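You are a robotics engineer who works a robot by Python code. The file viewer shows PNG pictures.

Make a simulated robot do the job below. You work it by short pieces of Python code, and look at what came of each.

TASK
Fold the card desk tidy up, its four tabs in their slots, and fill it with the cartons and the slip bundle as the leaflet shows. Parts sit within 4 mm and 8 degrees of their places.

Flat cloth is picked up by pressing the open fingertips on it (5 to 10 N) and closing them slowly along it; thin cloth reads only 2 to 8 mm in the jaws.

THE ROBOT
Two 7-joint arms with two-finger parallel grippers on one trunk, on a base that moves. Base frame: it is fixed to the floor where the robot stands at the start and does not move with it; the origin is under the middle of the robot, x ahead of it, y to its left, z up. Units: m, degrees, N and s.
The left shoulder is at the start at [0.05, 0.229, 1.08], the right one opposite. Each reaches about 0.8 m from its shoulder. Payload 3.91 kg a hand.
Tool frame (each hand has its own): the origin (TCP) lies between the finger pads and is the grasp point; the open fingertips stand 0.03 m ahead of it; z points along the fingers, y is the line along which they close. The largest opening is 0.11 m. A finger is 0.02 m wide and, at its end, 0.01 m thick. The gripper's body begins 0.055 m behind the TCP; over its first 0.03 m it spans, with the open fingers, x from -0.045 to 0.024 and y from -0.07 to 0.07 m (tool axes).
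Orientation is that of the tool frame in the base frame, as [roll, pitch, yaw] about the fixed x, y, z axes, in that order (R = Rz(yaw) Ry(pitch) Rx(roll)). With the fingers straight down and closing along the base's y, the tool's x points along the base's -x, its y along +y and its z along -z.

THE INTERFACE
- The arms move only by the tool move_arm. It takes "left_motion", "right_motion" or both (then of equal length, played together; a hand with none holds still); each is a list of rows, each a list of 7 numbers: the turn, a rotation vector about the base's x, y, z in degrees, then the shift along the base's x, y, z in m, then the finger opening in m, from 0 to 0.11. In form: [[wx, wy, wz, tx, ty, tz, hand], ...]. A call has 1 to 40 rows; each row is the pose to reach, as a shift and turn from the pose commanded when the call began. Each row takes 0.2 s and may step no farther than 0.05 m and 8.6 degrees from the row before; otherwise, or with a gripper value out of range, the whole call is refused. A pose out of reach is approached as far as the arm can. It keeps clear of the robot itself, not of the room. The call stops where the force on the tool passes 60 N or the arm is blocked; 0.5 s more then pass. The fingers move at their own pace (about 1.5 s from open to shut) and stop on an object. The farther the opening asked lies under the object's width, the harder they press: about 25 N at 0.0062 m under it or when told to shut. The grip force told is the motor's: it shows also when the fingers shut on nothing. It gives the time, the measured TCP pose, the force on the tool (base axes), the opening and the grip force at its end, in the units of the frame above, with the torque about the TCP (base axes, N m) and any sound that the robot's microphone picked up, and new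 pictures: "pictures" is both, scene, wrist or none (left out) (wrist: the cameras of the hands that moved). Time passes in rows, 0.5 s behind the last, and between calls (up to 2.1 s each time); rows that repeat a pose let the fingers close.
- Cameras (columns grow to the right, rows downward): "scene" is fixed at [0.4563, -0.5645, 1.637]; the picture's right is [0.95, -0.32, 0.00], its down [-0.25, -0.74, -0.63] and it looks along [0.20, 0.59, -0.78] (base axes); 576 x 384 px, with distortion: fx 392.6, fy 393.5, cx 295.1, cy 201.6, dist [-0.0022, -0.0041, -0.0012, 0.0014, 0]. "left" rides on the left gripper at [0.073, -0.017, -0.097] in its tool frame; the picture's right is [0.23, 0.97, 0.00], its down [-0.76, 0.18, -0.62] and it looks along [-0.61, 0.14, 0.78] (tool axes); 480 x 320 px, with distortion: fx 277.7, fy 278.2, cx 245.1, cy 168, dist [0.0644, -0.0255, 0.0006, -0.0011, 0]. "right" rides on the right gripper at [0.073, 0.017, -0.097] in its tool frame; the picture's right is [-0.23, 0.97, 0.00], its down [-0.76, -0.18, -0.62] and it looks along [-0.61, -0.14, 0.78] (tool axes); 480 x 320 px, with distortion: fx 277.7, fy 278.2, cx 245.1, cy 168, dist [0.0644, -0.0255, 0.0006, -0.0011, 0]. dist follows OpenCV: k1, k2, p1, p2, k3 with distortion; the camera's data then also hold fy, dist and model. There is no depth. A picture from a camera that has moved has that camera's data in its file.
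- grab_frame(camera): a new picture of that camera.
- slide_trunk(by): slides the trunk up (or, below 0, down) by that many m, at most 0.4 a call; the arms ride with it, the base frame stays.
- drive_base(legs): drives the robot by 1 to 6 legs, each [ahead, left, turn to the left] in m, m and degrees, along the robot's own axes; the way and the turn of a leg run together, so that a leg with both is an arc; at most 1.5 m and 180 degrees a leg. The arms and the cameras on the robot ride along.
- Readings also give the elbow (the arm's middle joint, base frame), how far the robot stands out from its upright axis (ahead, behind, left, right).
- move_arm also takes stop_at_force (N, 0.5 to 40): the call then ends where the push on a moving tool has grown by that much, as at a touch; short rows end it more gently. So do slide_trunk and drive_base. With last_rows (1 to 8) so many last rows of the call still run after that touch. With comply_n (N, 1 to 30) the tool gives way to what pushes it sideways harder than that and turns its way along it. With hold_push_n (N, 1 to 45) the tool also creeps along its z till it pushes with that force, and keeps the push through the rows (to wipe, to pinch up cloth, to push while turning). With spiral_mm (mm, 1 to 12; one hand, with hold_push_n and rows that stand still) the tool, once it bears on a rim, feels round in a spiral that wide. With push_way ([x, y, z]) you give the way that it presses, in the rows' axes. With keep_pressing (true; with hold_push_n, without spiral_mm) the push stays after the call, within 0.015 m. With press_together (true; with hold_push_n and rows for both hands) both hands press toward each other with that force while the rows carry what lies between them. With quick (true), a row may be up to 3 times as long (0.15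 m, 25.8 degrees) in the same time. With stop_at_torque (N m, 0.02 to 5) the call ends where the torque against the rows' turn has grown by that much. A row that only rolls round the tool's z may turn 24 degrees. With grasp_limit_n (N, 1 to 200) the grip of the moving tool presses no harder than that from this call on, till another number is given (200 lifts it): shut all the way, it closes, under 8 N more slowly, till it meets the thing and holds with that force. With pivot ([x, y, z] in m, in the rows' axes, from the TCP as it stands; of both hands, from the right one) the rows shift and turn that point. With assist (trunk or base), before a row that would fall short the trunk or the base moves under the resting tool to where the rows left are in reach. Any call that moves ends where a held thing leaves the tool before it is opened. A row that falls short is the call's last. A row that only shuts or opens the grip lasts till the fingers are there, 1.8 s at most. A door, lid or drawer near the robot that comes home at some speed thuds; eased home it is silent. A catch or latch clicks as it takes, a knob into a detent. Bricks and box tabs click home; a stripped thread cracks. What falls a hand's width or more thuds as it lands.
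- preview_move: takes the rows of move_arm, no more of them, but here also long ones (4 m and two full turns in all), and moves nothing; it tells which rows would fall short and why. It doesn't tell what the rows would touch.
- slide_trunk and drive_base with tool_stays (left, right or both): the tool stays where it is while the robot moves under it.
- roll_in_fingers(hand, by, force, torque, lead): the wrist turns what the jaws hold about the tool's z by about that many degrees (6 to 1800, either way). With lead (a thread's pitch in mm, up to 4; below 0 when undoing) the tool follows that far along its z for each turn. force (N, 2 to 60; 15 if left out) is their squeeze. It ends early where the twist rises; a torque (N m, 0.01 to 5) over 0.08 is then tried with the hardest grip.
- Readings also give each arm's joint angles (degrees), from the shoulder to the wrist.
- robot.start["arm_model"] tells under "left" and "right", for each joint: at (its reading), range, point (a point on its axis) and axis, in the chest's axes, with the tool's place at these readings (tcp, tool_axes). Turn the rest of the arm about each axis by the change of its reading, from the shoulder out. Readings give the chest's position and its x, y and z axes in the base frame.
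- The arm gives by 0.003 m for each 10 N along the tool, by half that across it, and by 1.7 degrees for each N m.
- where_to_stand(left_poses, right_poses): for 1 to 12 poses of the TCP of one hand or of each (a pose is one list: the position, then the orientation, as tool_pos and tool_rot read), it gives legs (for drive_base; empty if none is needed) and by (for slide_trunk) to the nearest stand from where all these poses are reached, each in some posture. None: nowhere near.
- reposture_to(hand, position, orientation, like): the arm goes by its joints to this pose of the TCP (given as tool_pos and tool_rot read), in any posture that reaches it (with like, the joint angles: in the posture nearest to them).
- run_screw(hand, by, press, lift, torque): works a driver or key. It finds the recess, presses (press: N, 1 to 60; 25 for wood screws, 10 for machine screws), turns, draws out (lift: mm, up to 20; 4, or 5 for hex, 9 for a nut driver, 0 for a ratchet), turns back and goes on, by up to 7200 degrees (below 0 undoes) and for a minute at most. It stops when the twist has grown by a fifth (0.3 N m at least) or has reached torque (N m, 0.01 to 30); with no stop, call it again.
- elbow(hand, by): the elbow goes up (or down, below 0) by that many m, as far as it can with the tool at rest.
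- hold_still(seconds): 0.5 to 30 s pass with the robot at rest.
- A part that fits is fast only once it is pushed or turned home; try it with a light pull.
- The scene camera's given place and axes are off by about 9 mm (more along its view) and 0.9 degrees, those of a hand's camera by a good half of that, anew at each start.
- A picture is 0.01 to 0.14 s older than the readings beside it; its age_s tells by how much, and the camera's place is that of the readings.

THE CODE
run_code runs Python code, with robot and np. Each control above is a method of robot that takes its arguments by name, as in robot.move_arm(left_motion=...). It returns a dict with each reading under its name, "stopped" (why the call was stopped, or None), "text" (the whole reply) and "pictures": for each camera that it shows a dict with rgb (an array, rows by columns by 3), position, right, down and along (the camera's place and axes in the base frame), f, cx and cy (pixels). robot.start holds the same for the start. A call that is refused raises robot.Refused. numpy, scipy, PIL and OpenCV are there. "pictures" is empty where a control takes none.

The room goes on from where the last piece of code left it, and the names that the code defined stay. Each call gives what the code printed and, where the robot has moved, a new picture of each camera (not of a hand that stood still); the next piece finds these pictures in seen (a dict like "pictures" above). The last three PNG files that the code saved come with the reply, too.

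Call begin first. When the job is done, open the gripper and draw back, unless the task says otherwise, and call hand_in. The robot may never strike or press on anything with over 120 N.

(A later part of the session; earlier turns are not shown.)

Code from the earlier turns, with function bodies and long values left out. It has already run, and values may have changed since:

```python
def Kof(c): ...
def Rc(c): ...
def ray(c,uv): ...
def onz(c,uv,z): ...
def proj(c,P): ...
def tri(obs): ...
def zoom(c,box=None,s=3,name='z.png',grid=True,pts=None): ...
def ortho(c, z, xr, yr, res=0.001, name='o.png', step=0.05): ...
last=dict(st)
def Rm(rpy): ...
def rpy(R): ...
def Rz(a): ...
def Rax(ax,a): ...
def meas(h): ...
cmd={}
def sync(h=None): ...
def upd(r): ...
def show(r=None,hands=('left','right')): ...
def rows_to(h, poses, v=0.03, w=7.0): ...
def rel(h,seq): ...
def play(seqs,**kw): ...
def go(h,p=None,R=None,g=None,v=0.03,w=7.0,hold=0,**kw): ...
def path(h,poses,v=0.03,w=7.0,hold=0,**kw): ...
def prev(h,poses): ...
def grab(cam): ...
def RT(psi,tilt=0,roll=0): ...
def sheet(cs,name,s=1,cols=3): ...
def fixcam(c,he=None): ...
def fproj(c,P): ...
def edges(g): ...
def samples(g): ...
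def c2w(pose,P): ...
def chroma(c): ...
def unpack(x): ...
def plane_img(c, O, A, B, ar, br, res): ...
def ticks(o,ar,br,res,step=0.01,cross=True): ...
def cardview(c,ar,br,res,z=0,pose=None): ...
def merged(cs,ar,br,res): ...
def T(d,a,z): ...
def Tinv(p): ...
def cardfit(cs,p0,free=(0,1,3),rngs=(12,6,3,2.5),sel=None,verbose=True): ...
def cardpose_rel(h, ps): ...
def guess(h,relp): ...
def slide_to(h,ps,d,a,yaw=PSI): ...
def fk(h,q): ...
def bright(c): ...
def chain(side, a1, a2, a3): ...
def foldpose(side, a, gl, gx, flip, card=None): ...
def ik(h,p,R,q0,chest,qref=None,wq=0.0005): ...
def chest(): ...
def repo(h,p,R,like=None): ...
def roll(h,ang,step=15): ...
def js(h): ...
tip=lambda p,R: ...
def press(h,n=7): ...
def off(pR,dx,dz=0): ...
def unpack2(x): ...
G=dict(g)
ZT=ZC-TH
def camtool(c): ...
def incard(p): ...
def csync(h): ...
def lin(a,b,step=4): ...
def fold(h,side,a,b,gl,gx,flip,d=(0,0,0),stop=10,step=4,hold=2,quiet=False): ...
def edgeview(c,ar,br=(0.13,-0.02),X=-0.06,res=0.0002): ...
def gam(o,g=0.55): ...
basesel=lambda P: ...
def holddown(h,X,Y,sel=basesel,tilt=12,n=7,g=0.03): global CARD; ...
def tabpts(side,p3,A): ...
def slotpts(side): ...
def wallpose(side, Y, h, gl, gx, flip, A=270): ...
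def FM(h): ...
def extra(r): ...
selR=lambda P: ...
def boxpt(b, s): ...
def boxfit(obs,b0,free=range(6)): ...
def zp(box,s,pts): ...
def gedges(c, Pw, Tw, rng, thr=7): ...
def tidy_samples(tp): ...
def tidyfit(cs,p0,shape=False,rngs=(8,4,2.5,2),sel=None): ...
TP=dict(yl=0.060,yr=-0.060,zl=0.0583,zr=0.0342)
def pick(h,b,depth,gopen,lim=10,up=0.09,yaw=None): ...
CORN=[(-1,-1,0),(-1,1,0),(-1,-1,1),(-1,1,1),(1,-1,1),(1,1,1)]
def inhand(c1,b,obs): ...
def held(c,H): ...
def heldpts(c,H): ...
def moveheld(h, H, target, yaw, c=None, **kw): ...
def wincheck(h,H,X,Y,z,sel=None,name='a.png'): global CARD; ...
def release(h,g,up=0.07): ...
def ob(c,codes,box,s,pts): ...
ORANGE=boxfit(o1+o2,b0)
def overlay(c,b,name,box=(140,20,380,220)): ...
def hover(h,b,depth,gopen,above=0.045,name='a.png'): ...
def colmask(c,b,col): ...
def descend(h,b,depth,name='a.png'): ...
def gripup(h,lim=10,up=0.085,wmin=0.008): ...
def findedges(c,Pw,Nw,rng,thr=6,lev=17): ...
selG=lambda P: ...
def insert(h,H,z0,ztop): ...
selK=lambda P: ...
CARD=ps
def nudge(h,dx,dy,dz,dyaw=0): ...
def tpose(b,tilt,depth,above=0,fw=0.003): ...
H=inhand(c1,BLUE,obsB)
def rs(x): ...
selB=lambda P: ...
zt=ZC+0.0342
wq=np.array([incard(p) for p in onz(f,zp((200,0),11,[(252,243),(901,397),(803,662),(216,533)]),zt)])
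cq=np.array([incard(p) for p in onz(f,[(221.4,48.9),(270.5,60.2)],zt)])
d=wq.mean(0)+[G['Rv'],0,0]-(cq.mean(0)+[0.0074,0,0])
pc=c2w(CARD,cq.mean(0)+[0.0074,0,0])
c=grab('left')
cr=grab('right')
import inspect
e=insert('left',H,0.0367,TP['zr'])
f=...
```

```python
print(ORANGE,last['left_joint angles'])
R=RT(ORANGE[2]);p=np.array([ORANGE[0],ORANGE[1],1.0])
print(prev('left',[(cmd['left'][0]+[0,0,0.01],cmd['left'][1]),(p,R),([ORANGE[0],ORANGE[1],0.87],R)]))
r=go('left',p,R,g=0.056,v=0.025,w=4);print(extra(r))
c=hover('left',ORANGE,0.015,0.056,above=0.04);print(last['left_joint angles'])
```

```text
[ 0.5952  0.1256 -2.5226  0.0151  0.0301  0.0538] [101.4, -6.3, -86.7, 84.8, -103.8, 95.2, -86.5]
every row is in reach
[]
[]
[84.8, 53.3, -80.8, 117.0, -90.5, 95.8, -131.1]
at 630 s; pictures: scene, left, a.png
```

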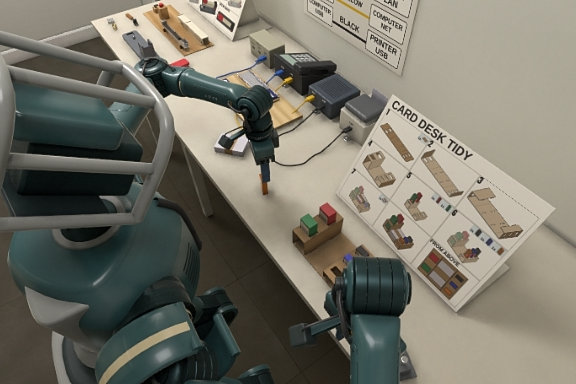

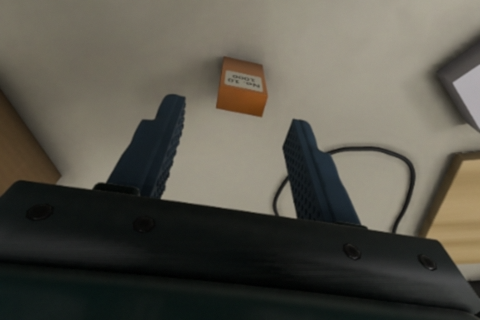

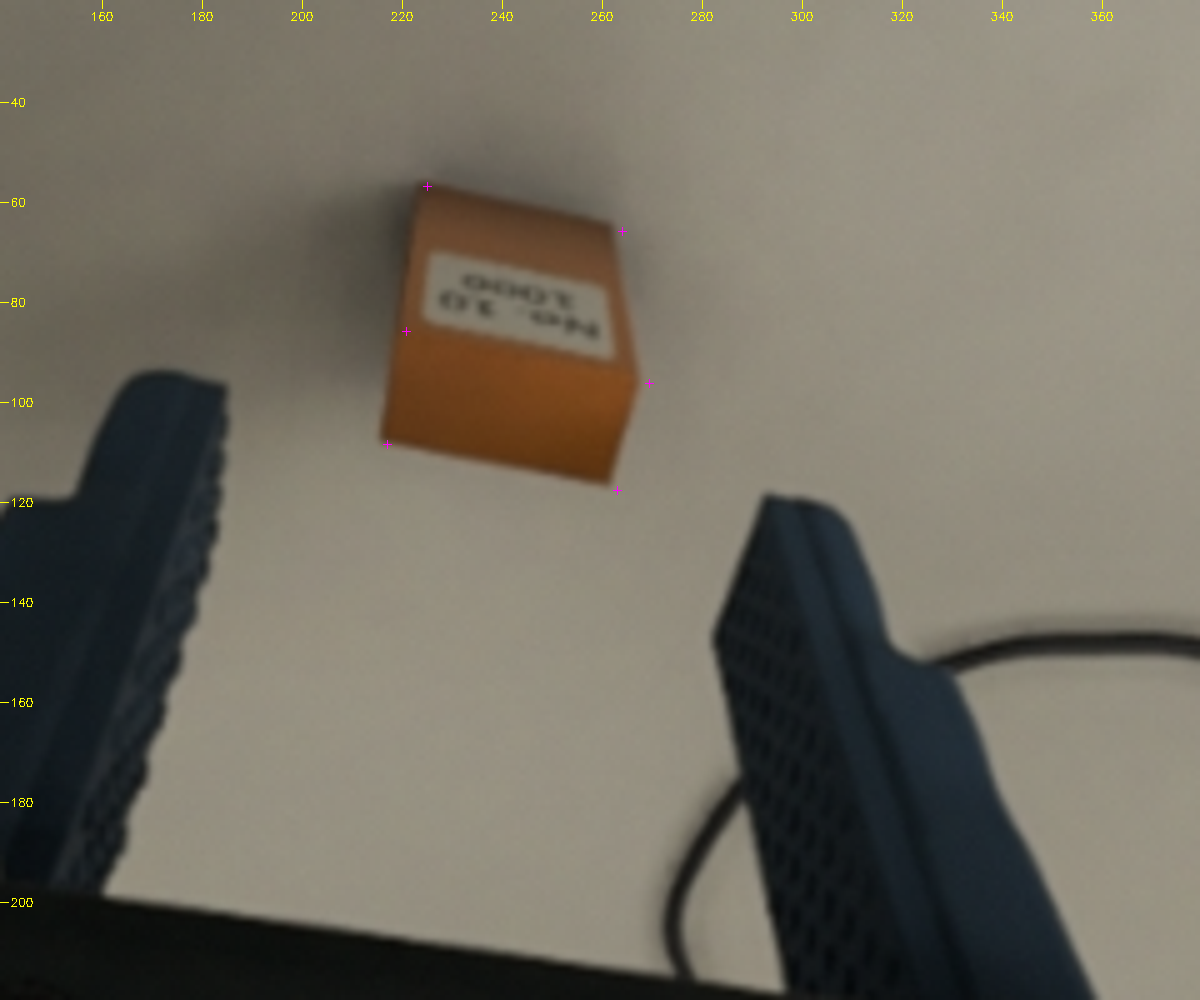

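```python
B2=(140,20)
ORANGE[3:]=[0.0148,0.0296,0.0542]
ORANGE=boxfit(ob(c,[CORN[0],CORN[1],CORN[3],CORN[4],CORN[5]],B2,5,[(419,181),(613,224),(640,378),(379,440),(610,486)]),ORANGE,free=(0,1,2))
c=descend('left',ORANGE,0.015)
```

```text
box [ 0.5946  0.1244 -2.127   0.0148  0.0296  0.0542] rms 0.23
[] top colour [77. 42. 14.]
at 633 s; pictures: scene, left, a.png
```

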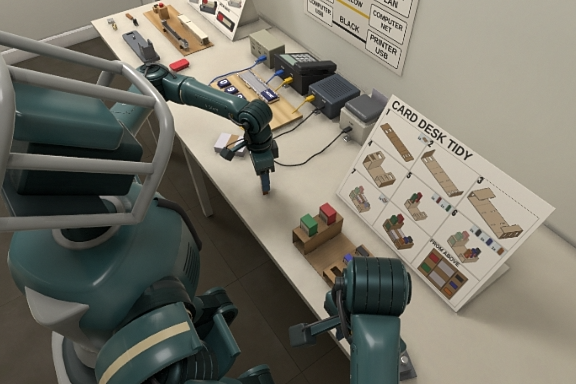

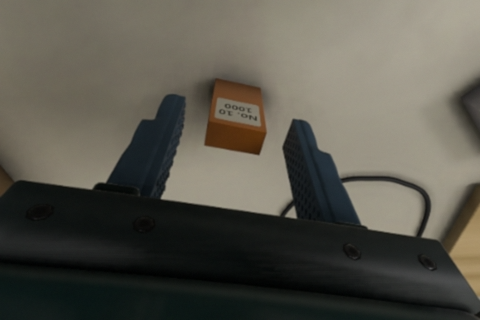

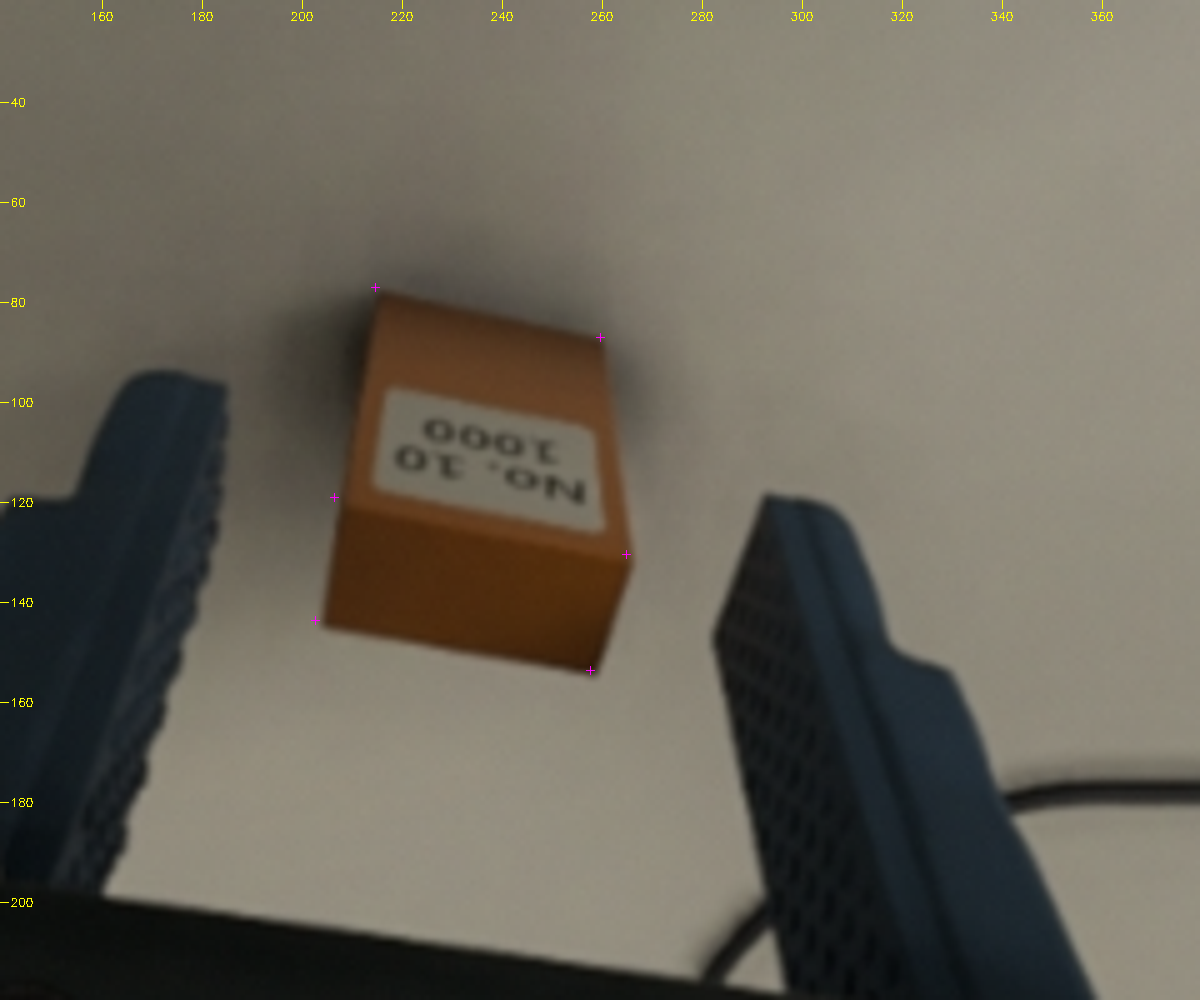

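```python
c1=gripup('left',up=0.125);overlay(c1,ORANGE,'a.png');c2=grab('left');zoom(c2,(140,20,380,220),s=5,name='b.png')
```

```text
left [0.5946 0.1259 0.87  ] [-180.     0.2  177.9] F [0.2, 0.2, -0.3] M [-0.02, 0.0, 0.04] w 0.0296 g 9.5
  t 635.8 stopped None ["left joints allow a turn about the tool's z of: [40.0, -300.0]"]
left [0.5932 0.1261 0.9964] [-180.     0.2  177.9] F [0.8, -0.2, 1.0] M [0.01, -0.01, -0.04] w 0.0296 g 8.8
  t 638.3 stopped None ["left joints allow a turn about the tool's z of: [40.0, -300.0]"]
at 638 s; pictures: scene, left, a.png, b.png
```

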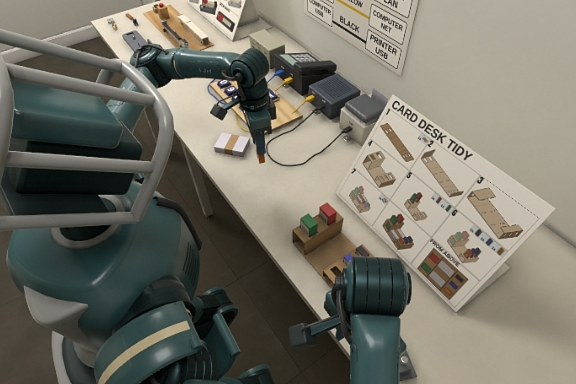

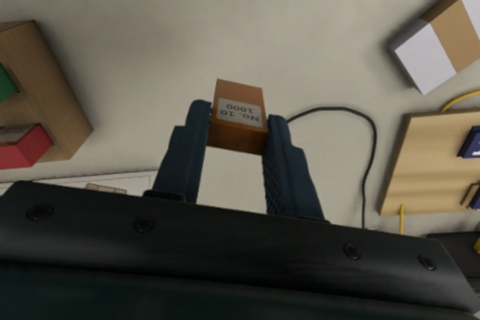

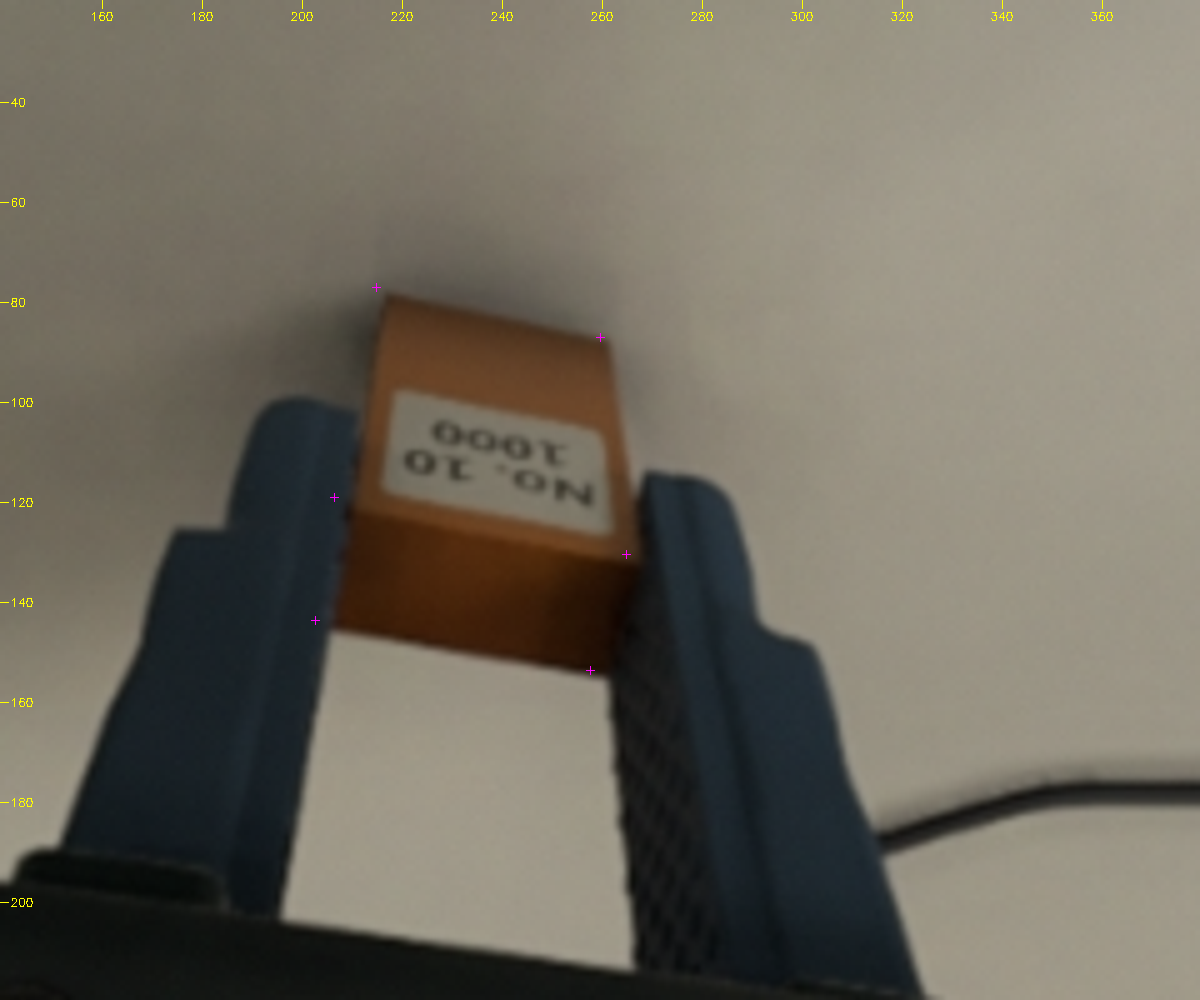

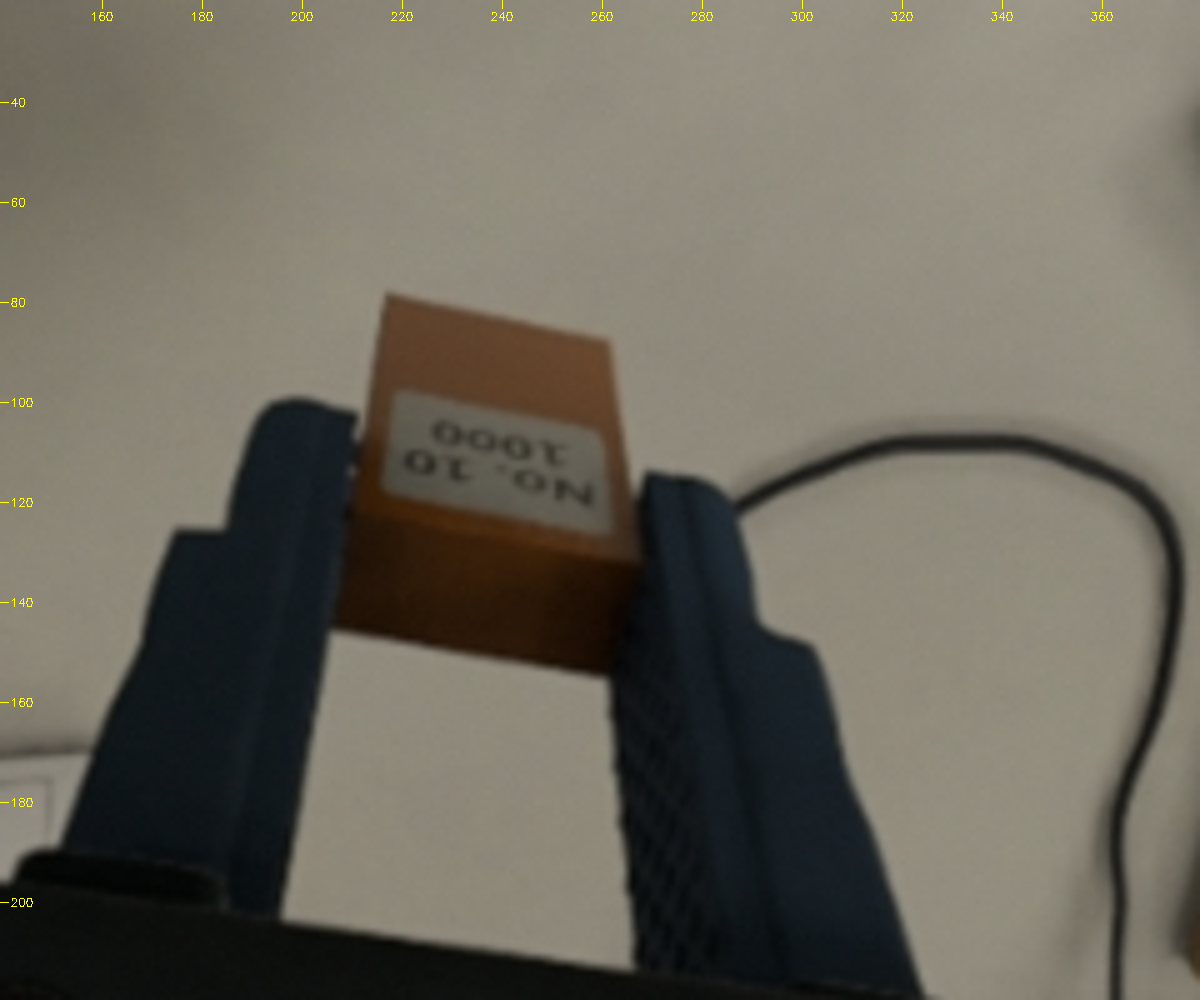

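```python
H=inhand(c1,ORANGE,[(CORN[0],zp(B2,5,[(386,292)])[0]),(CORN[1],zp(B2,5,[(609,341)])[0]),(CORN[2],zp(B2,5,[(352,511)])[0]),(CORN[3],zp(B2,5,[(640,565)])[0])])
print('bottom now',incard(held(c2,H)[0]))
r=moveheld('left',H,c2w(CARD,[-G['Rv'],TP['yr'],0.125]),CARD[3],v=0.025,w=4,hold=1);print(extra(r))
r=moveheld('left',H,c2w(CARD,[-G['Rv'],TP['yr'],0.043]),CARD[3],v=0.012,hold=2);print(extra(r))
c,ps,e,rv=wincheck('left',H,-G['Rv'],TP['yr'],0.043,sel=lambda P:(P[:,1]<0)&(P[:,0]<-0.02))
```

```text
box [ 0.5953  0.1259 -1.885   0.0148  0.0296  0.0542] rms 0.56
bottom now [-0.0227  0.2717  0.1237]
[]
[]
tidy [ 0.6949 -0.1273  0.8033 16.6092]  n 9 med 0.25
bottom in tidy [-0.0361 -0.0625  0.0431] err [ 0.0009 -0.0025  0.0001] rot [0.08 0.22 0.31]
at 644 s; pictures: scene, left, a.png
```

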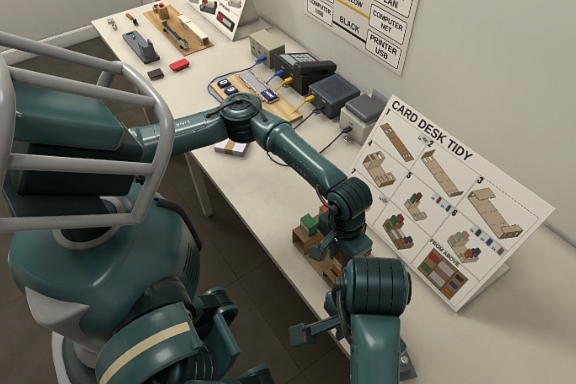

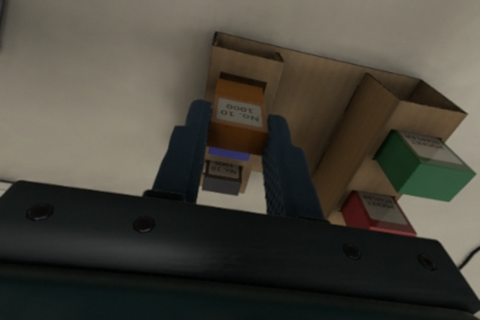

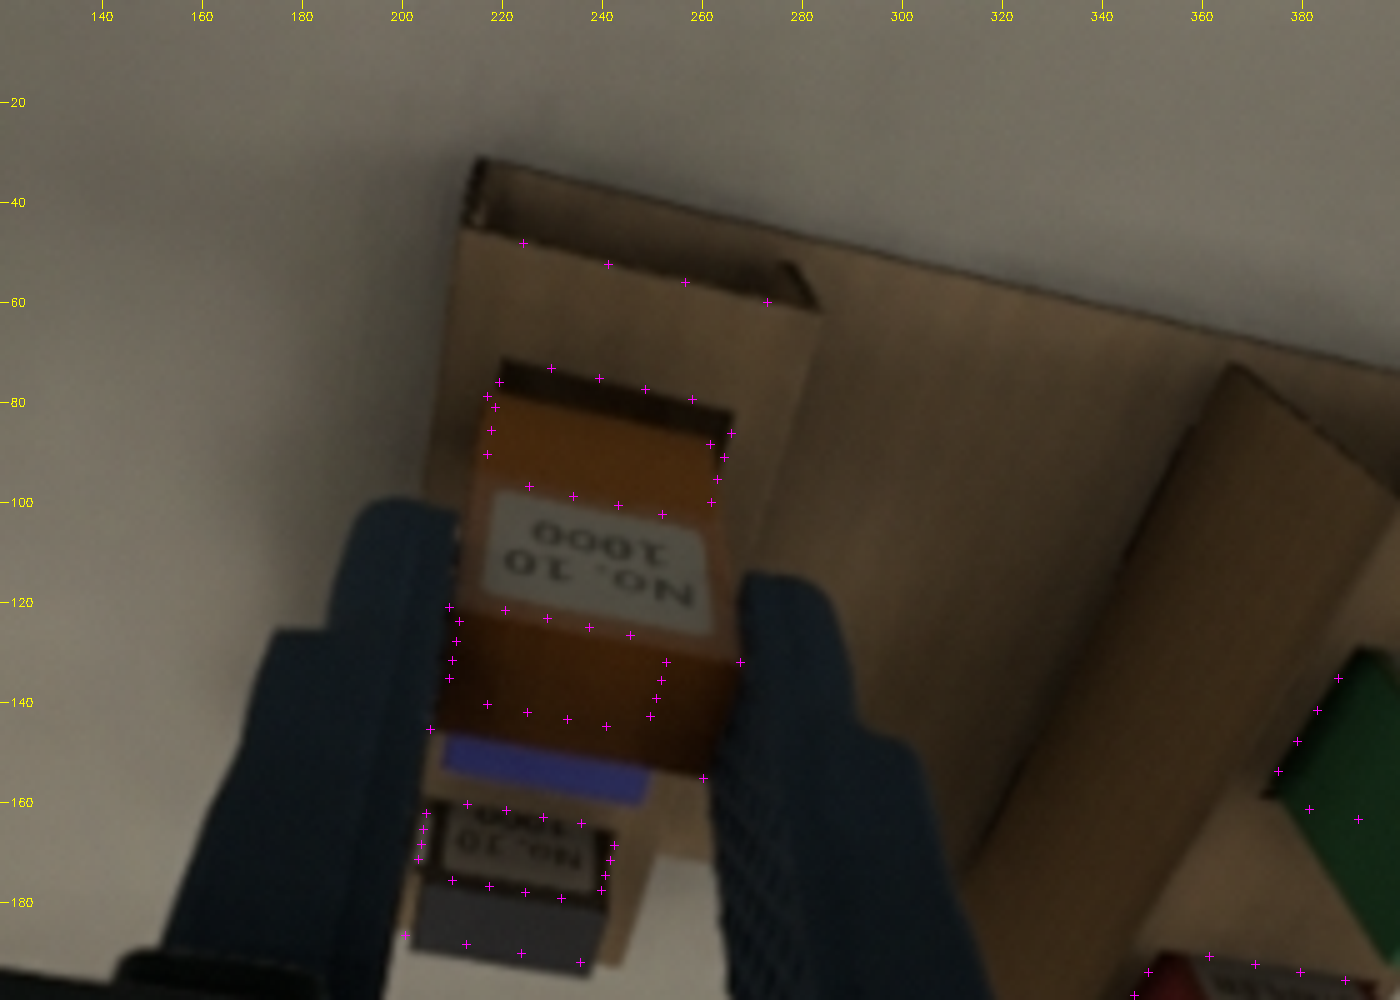

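```python
r=nudge('left',-0.0008,0.0022,-0.0062,-0.2);print(extra(r))
c,ps,e,rv=wincheck('left',H,-G['Rv'],TP['yr'],0.0368,sel=lambda P:(P[:,1]<0)&(P[:,0]<-0.02))
zoom(gam(c['rgb'],0.7),(190,30,300,130),s=10,name='b.png')
```

```text
[]
tidy [ 0.6953 -0.1275  0.8033 16.3157]  n 4 med 0.14
bottom in tidy [-0.037  -0.0593  0.0363] err [ 0.      0.0007 -0.0005] rot [0.14 0.16 0.59]
at 645 s; pictures: scene, left, a.png, b.png
```

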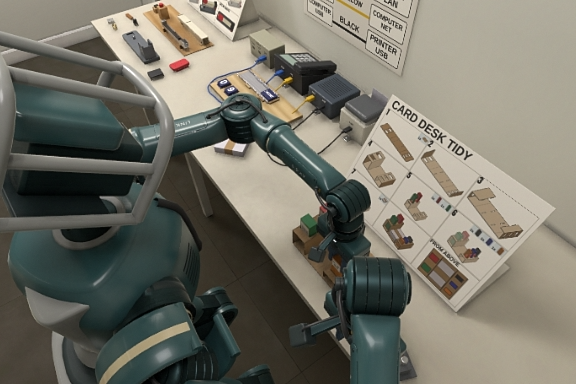

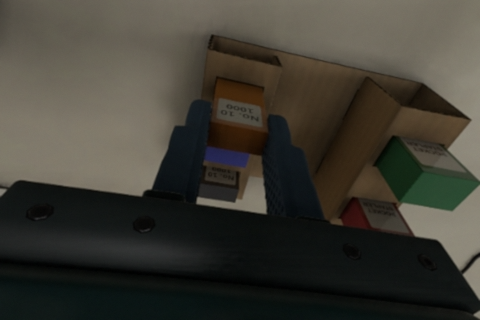

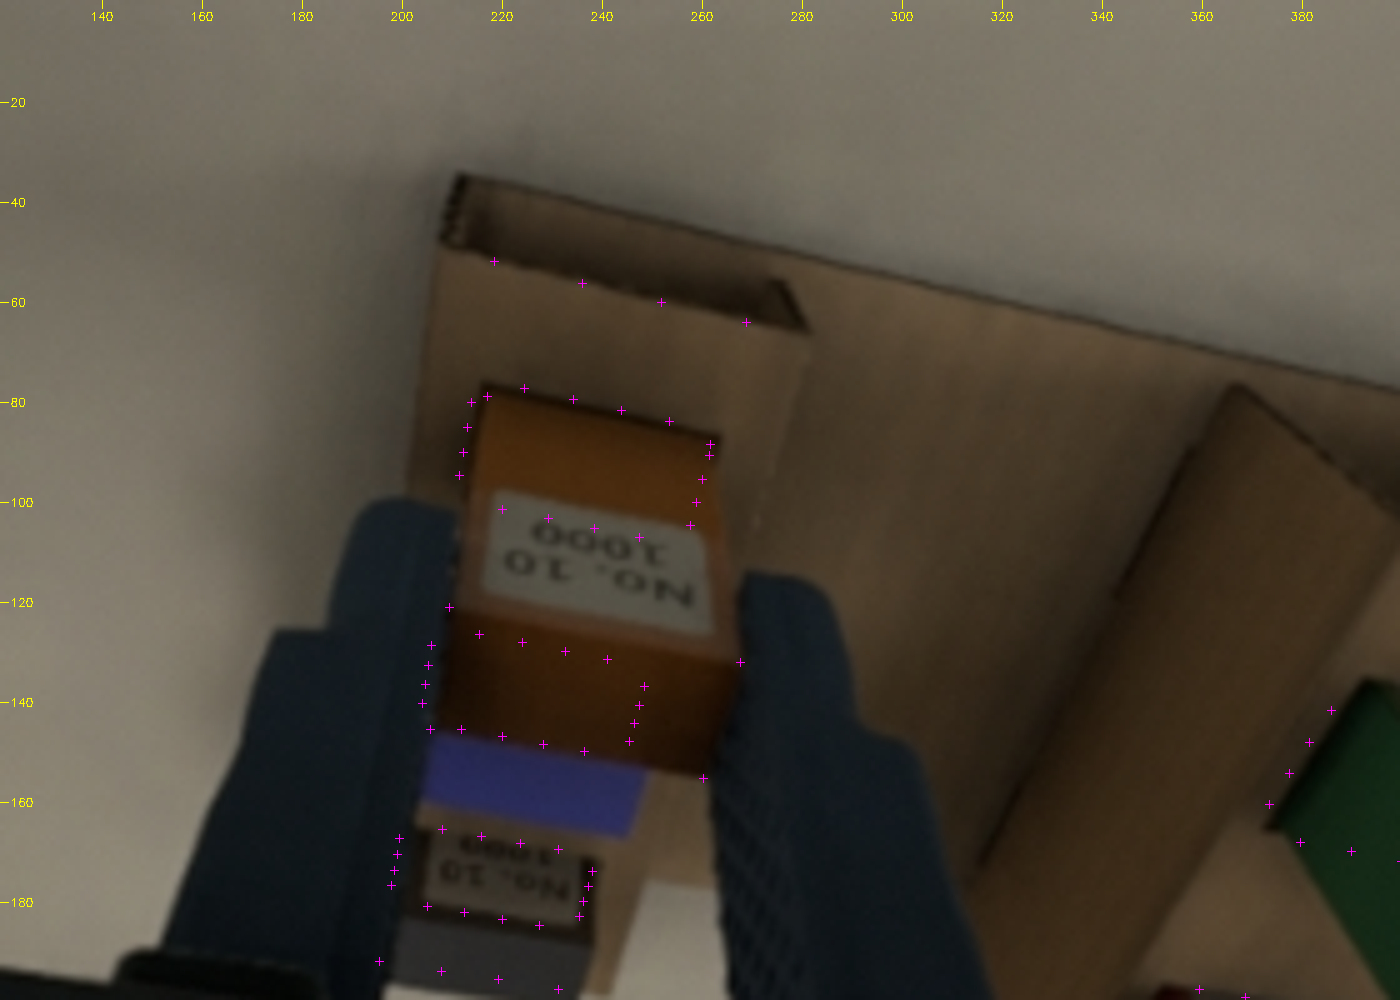

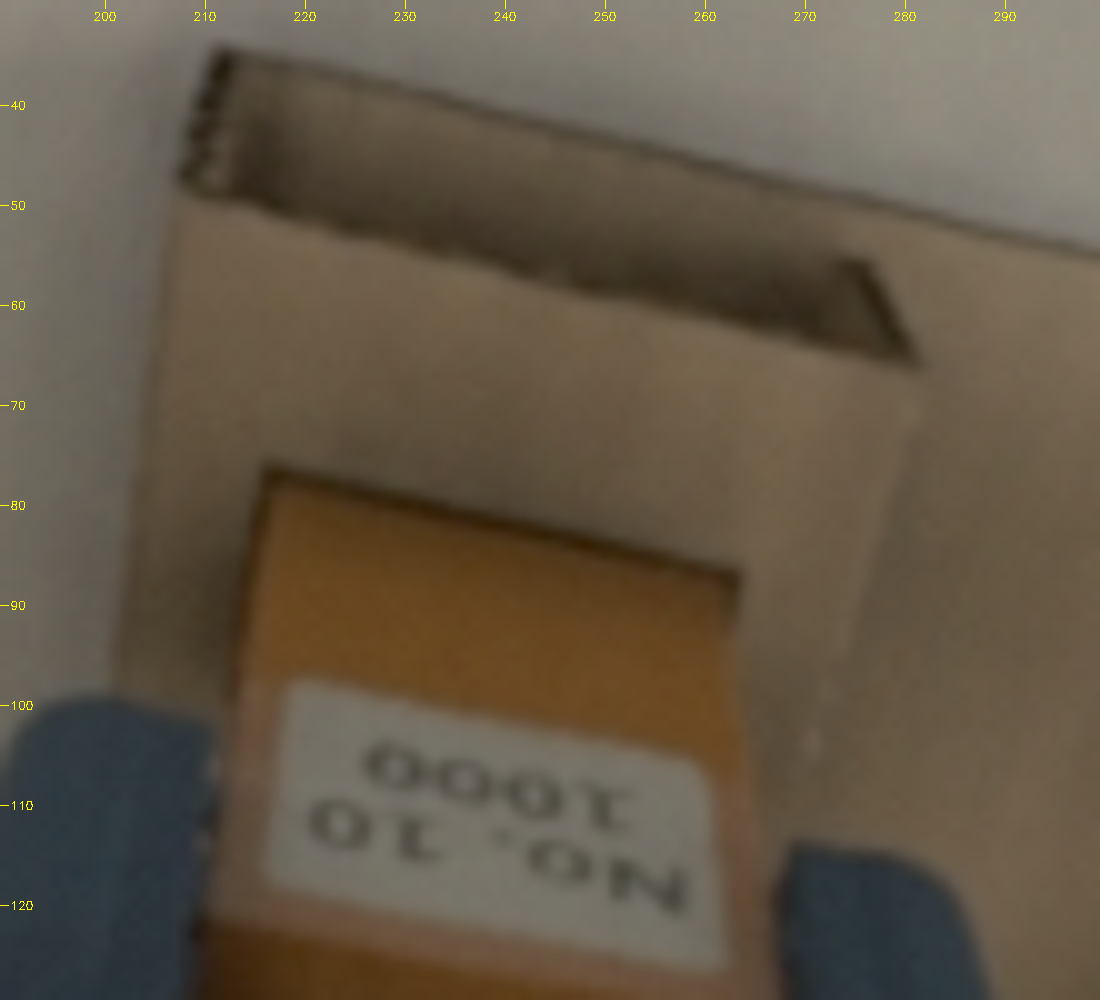

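```python
e=insert('left',H,0.0365,TP['zr'])
if abs(e[2])<0.003:
    release('left',0.042,up=0.12)
```

```text
F [-0.8  0.   0.1] M [0.   0.   0.02] []
F [-0.1  0.3 -0.2] M [-0.01 -0.01  0.  ] []
F [ 0.6  0.  -0.1] M [-0.02  0.02 -0.03] ["stopped in row 8 (left hand): the force on the tool changed by as much as was asked; the commanded pose now lies on the row's line, as far along as the tool got"]
bottom [-0.0359 -0.0601  0.0007]
[]
at 655 s; pictures: scene, left, b.png
```

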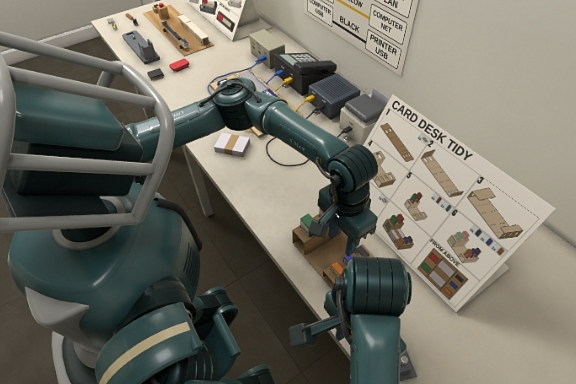

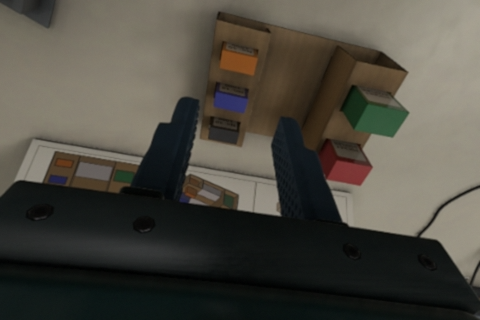

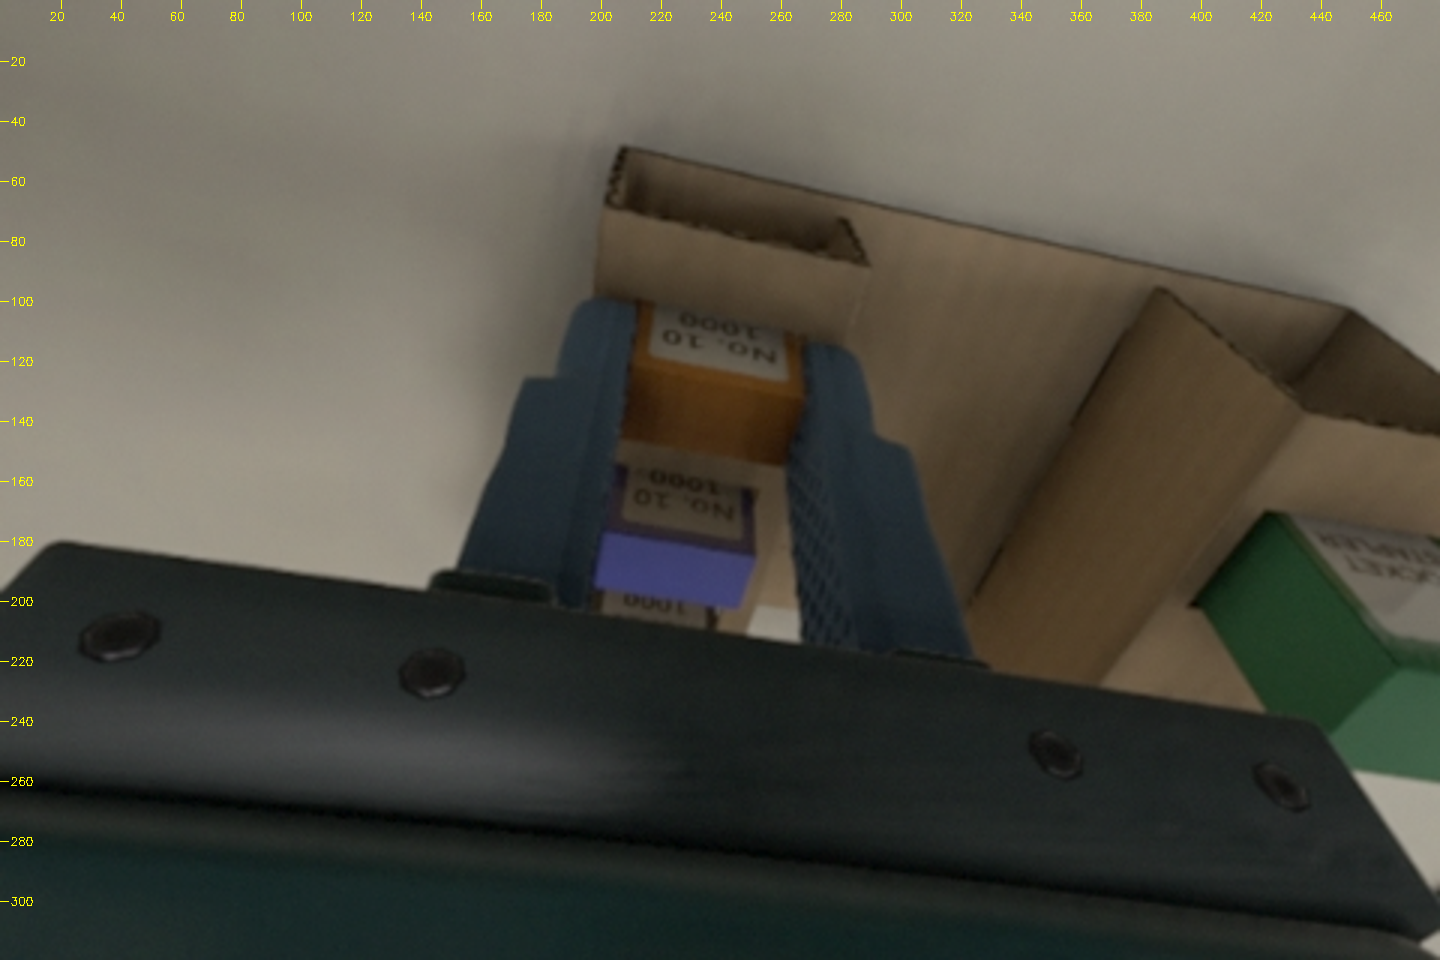

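```python
R=RT(CARD[3],40)
pa=c2w(CARD,[-0.075,0,0.16]);pb=c2w(CARD,[-0.075,0,0.055])
print(prev('left',[(pa,R),(pb,R)]))
r=go('left',pa,R,g=0.0,v=0.02,w=4);r=go('left',pb,R,v=0.012,stop_at_force=4,hold=1);print(extra(r));show()
c=grab('left');zoom(gam(c['rgb'],0.7),(80,0,440,220),s=4,name='a.png')
```

```text
every row is in reach
[]
left [ 0.6222 -0.1492  0.8591] [-179.8   39.9 -163.6] F [0.5, 0.4, 0.0] M [0.02, -0.01, -0.02] w 0.0 g 11.4
right [ 0.592  -0.4186  1.0586] [-179.6   -0.1 -167.8] F [0.6, 0.1, 0.2] M [-0.02, -0.01, 0.0] w 0.0506 g 0.0
  t 662.1 stopped None ["left joints allow a turn about the tool's z of: [130.0, -250.0]"]
at 662 s; pictures: scene, left, a.png
```

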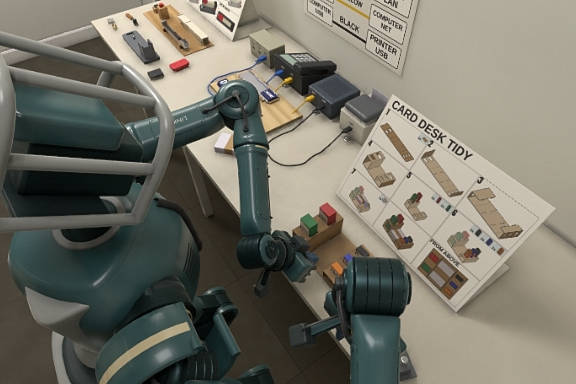

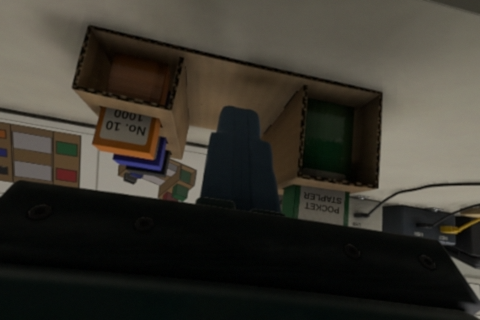

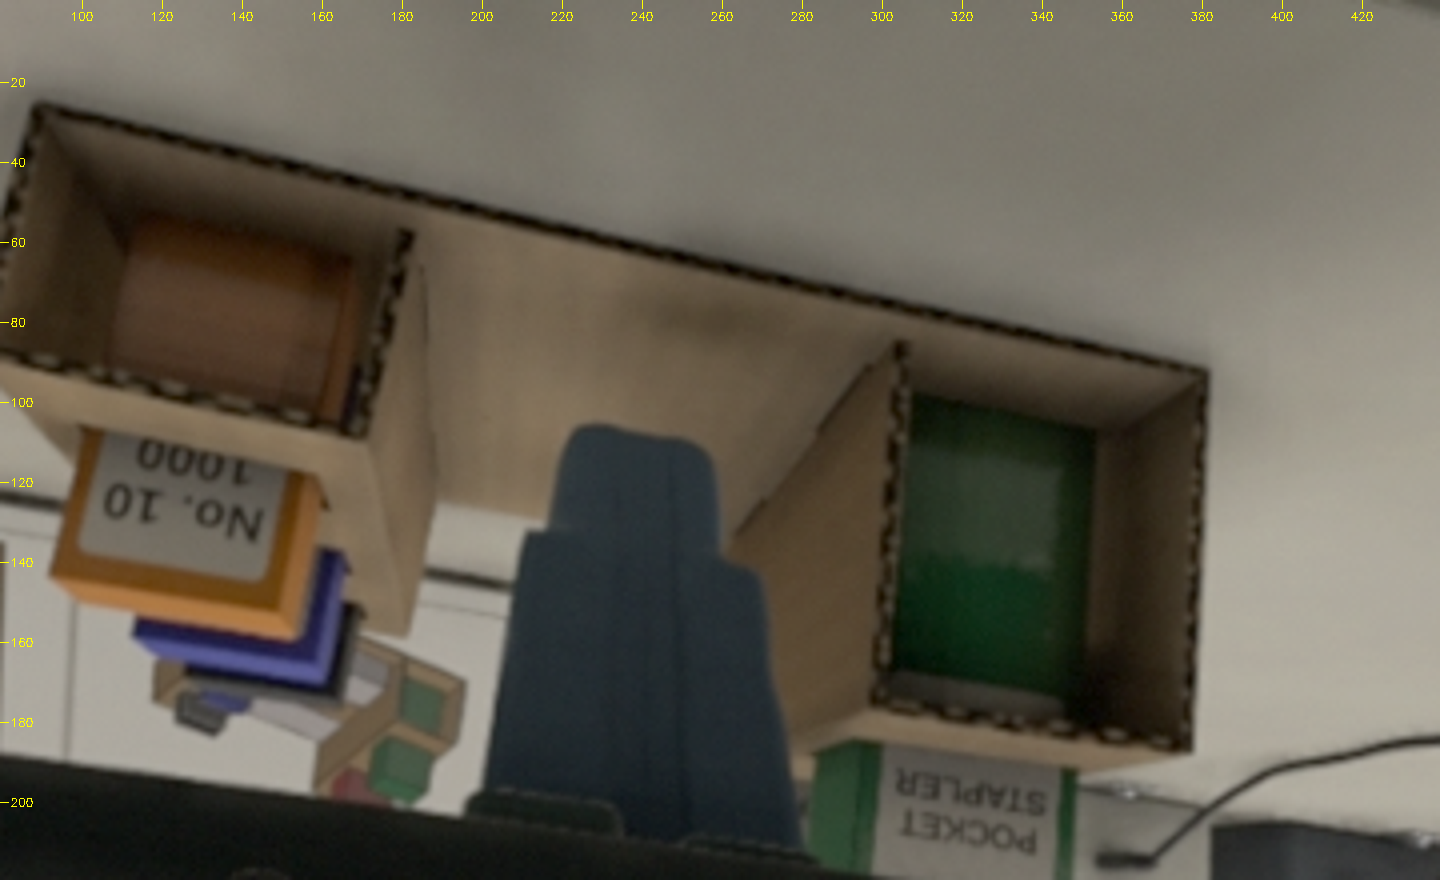

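```python
f=fixcam(c)
def onX(f,uv,X):
    a=incard(f['position']);b=incard(onz(f,uv,ZT));t=(X-a[0])/(b[0]-a[0]);return a+t*(b-a)
for nm,uv in dict(base_r=(82+8,25.5),base_mid=(240,60.5),base_l=(381,92),lowfoot=(181,57),lowtop=(169,108),tallfoot=(305,85),talltop=(299,176),talltopout=(377,187)).items():
    print(nm,onX(f,uv,-0.06).round(4))
print(incard(f['position']))
zoom(gam(c['rgb'],0.7),(150,35,210,125),s=12,name='a.png');zoom(gam(c['rgb'],0.7),(255,65,330,145),s=12,name='b.png')
```

```text
base_r [-0.06   -0.082  -0.0024]
base_mid [-0.06   -0.0031 -0.0028]
base_l [-0.06    0.0845 -0.0024]
lowfoot [-0.06   -0.035   0.0032]
lowtop [-0.06   -0.036   0.0333]
tallfoot [-0.06    0.0365  0.0034]
talltop [-0.06    0.0383  0.0575]
talltopout [-0.06    0.0844  0.0562]
[-0.2028 -0.013   0.0889]
at 662 s; pictures: a.png, b.png
```

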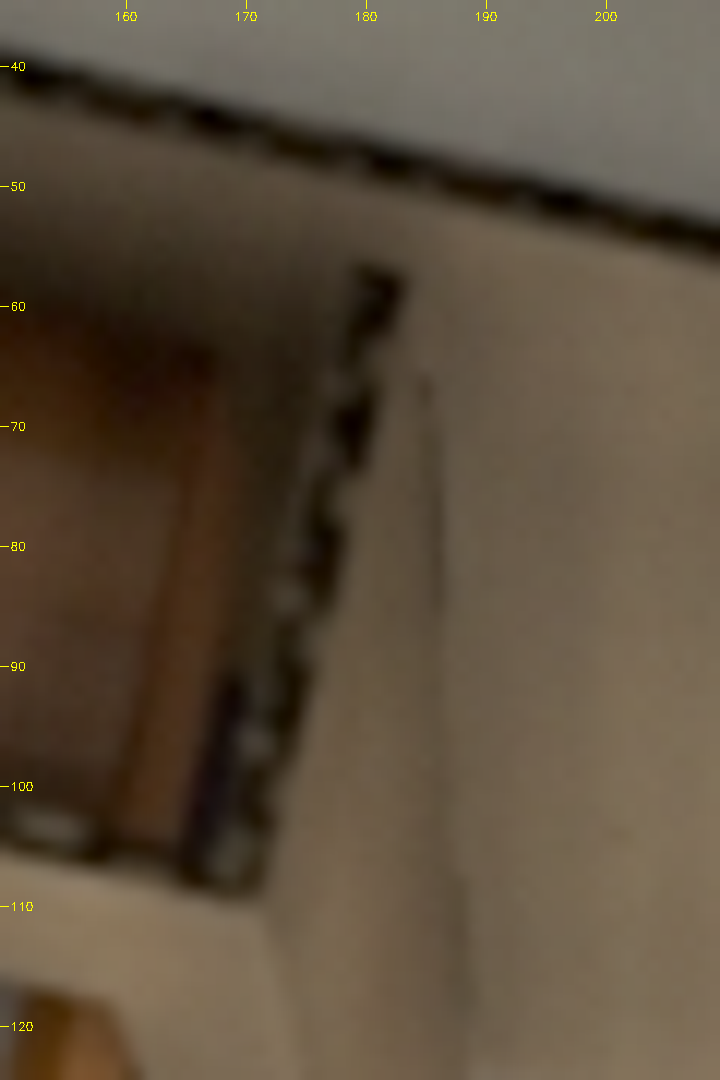

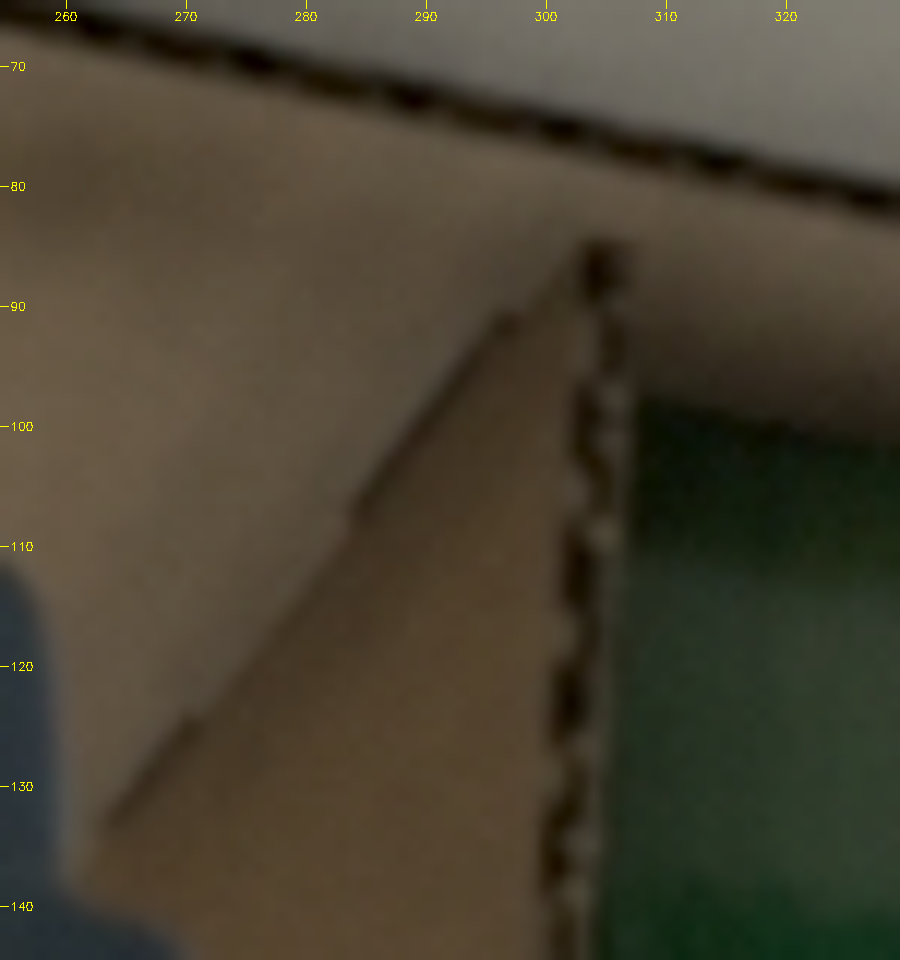

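```python
cA=c
def avg(h,n=4):
    cs=[grab(h) for i in range(n)];d=dict(cs[0]);d['rgb']=np.mean([x['rgb'] for x in cs],0).round().astype(np.uint8);return d
r=go('left',c2w(CARD,[-0.075,0,0.075]),v=0.012)
R=RT(CARD[3]+35,35);p1=c2w(CARD,[-0.055,-0.005,0.075])
print(prev('left',[(p1,R)]))
r=go('left',p1,R,v=0.01,w=4,stop_at_force=3,hold=1);print(extra(r));cB=avg('left');print(incard(fixcam(cB)['position']))
zoom(gam(cB['rgb'],0.65),(120,0,400,200),s=5,name='a.png')
```

```text
every row is in reach
[]
[-0.1489 -0.0863  0.1202]
at 665 s; pictures: scene, left, a.png
```

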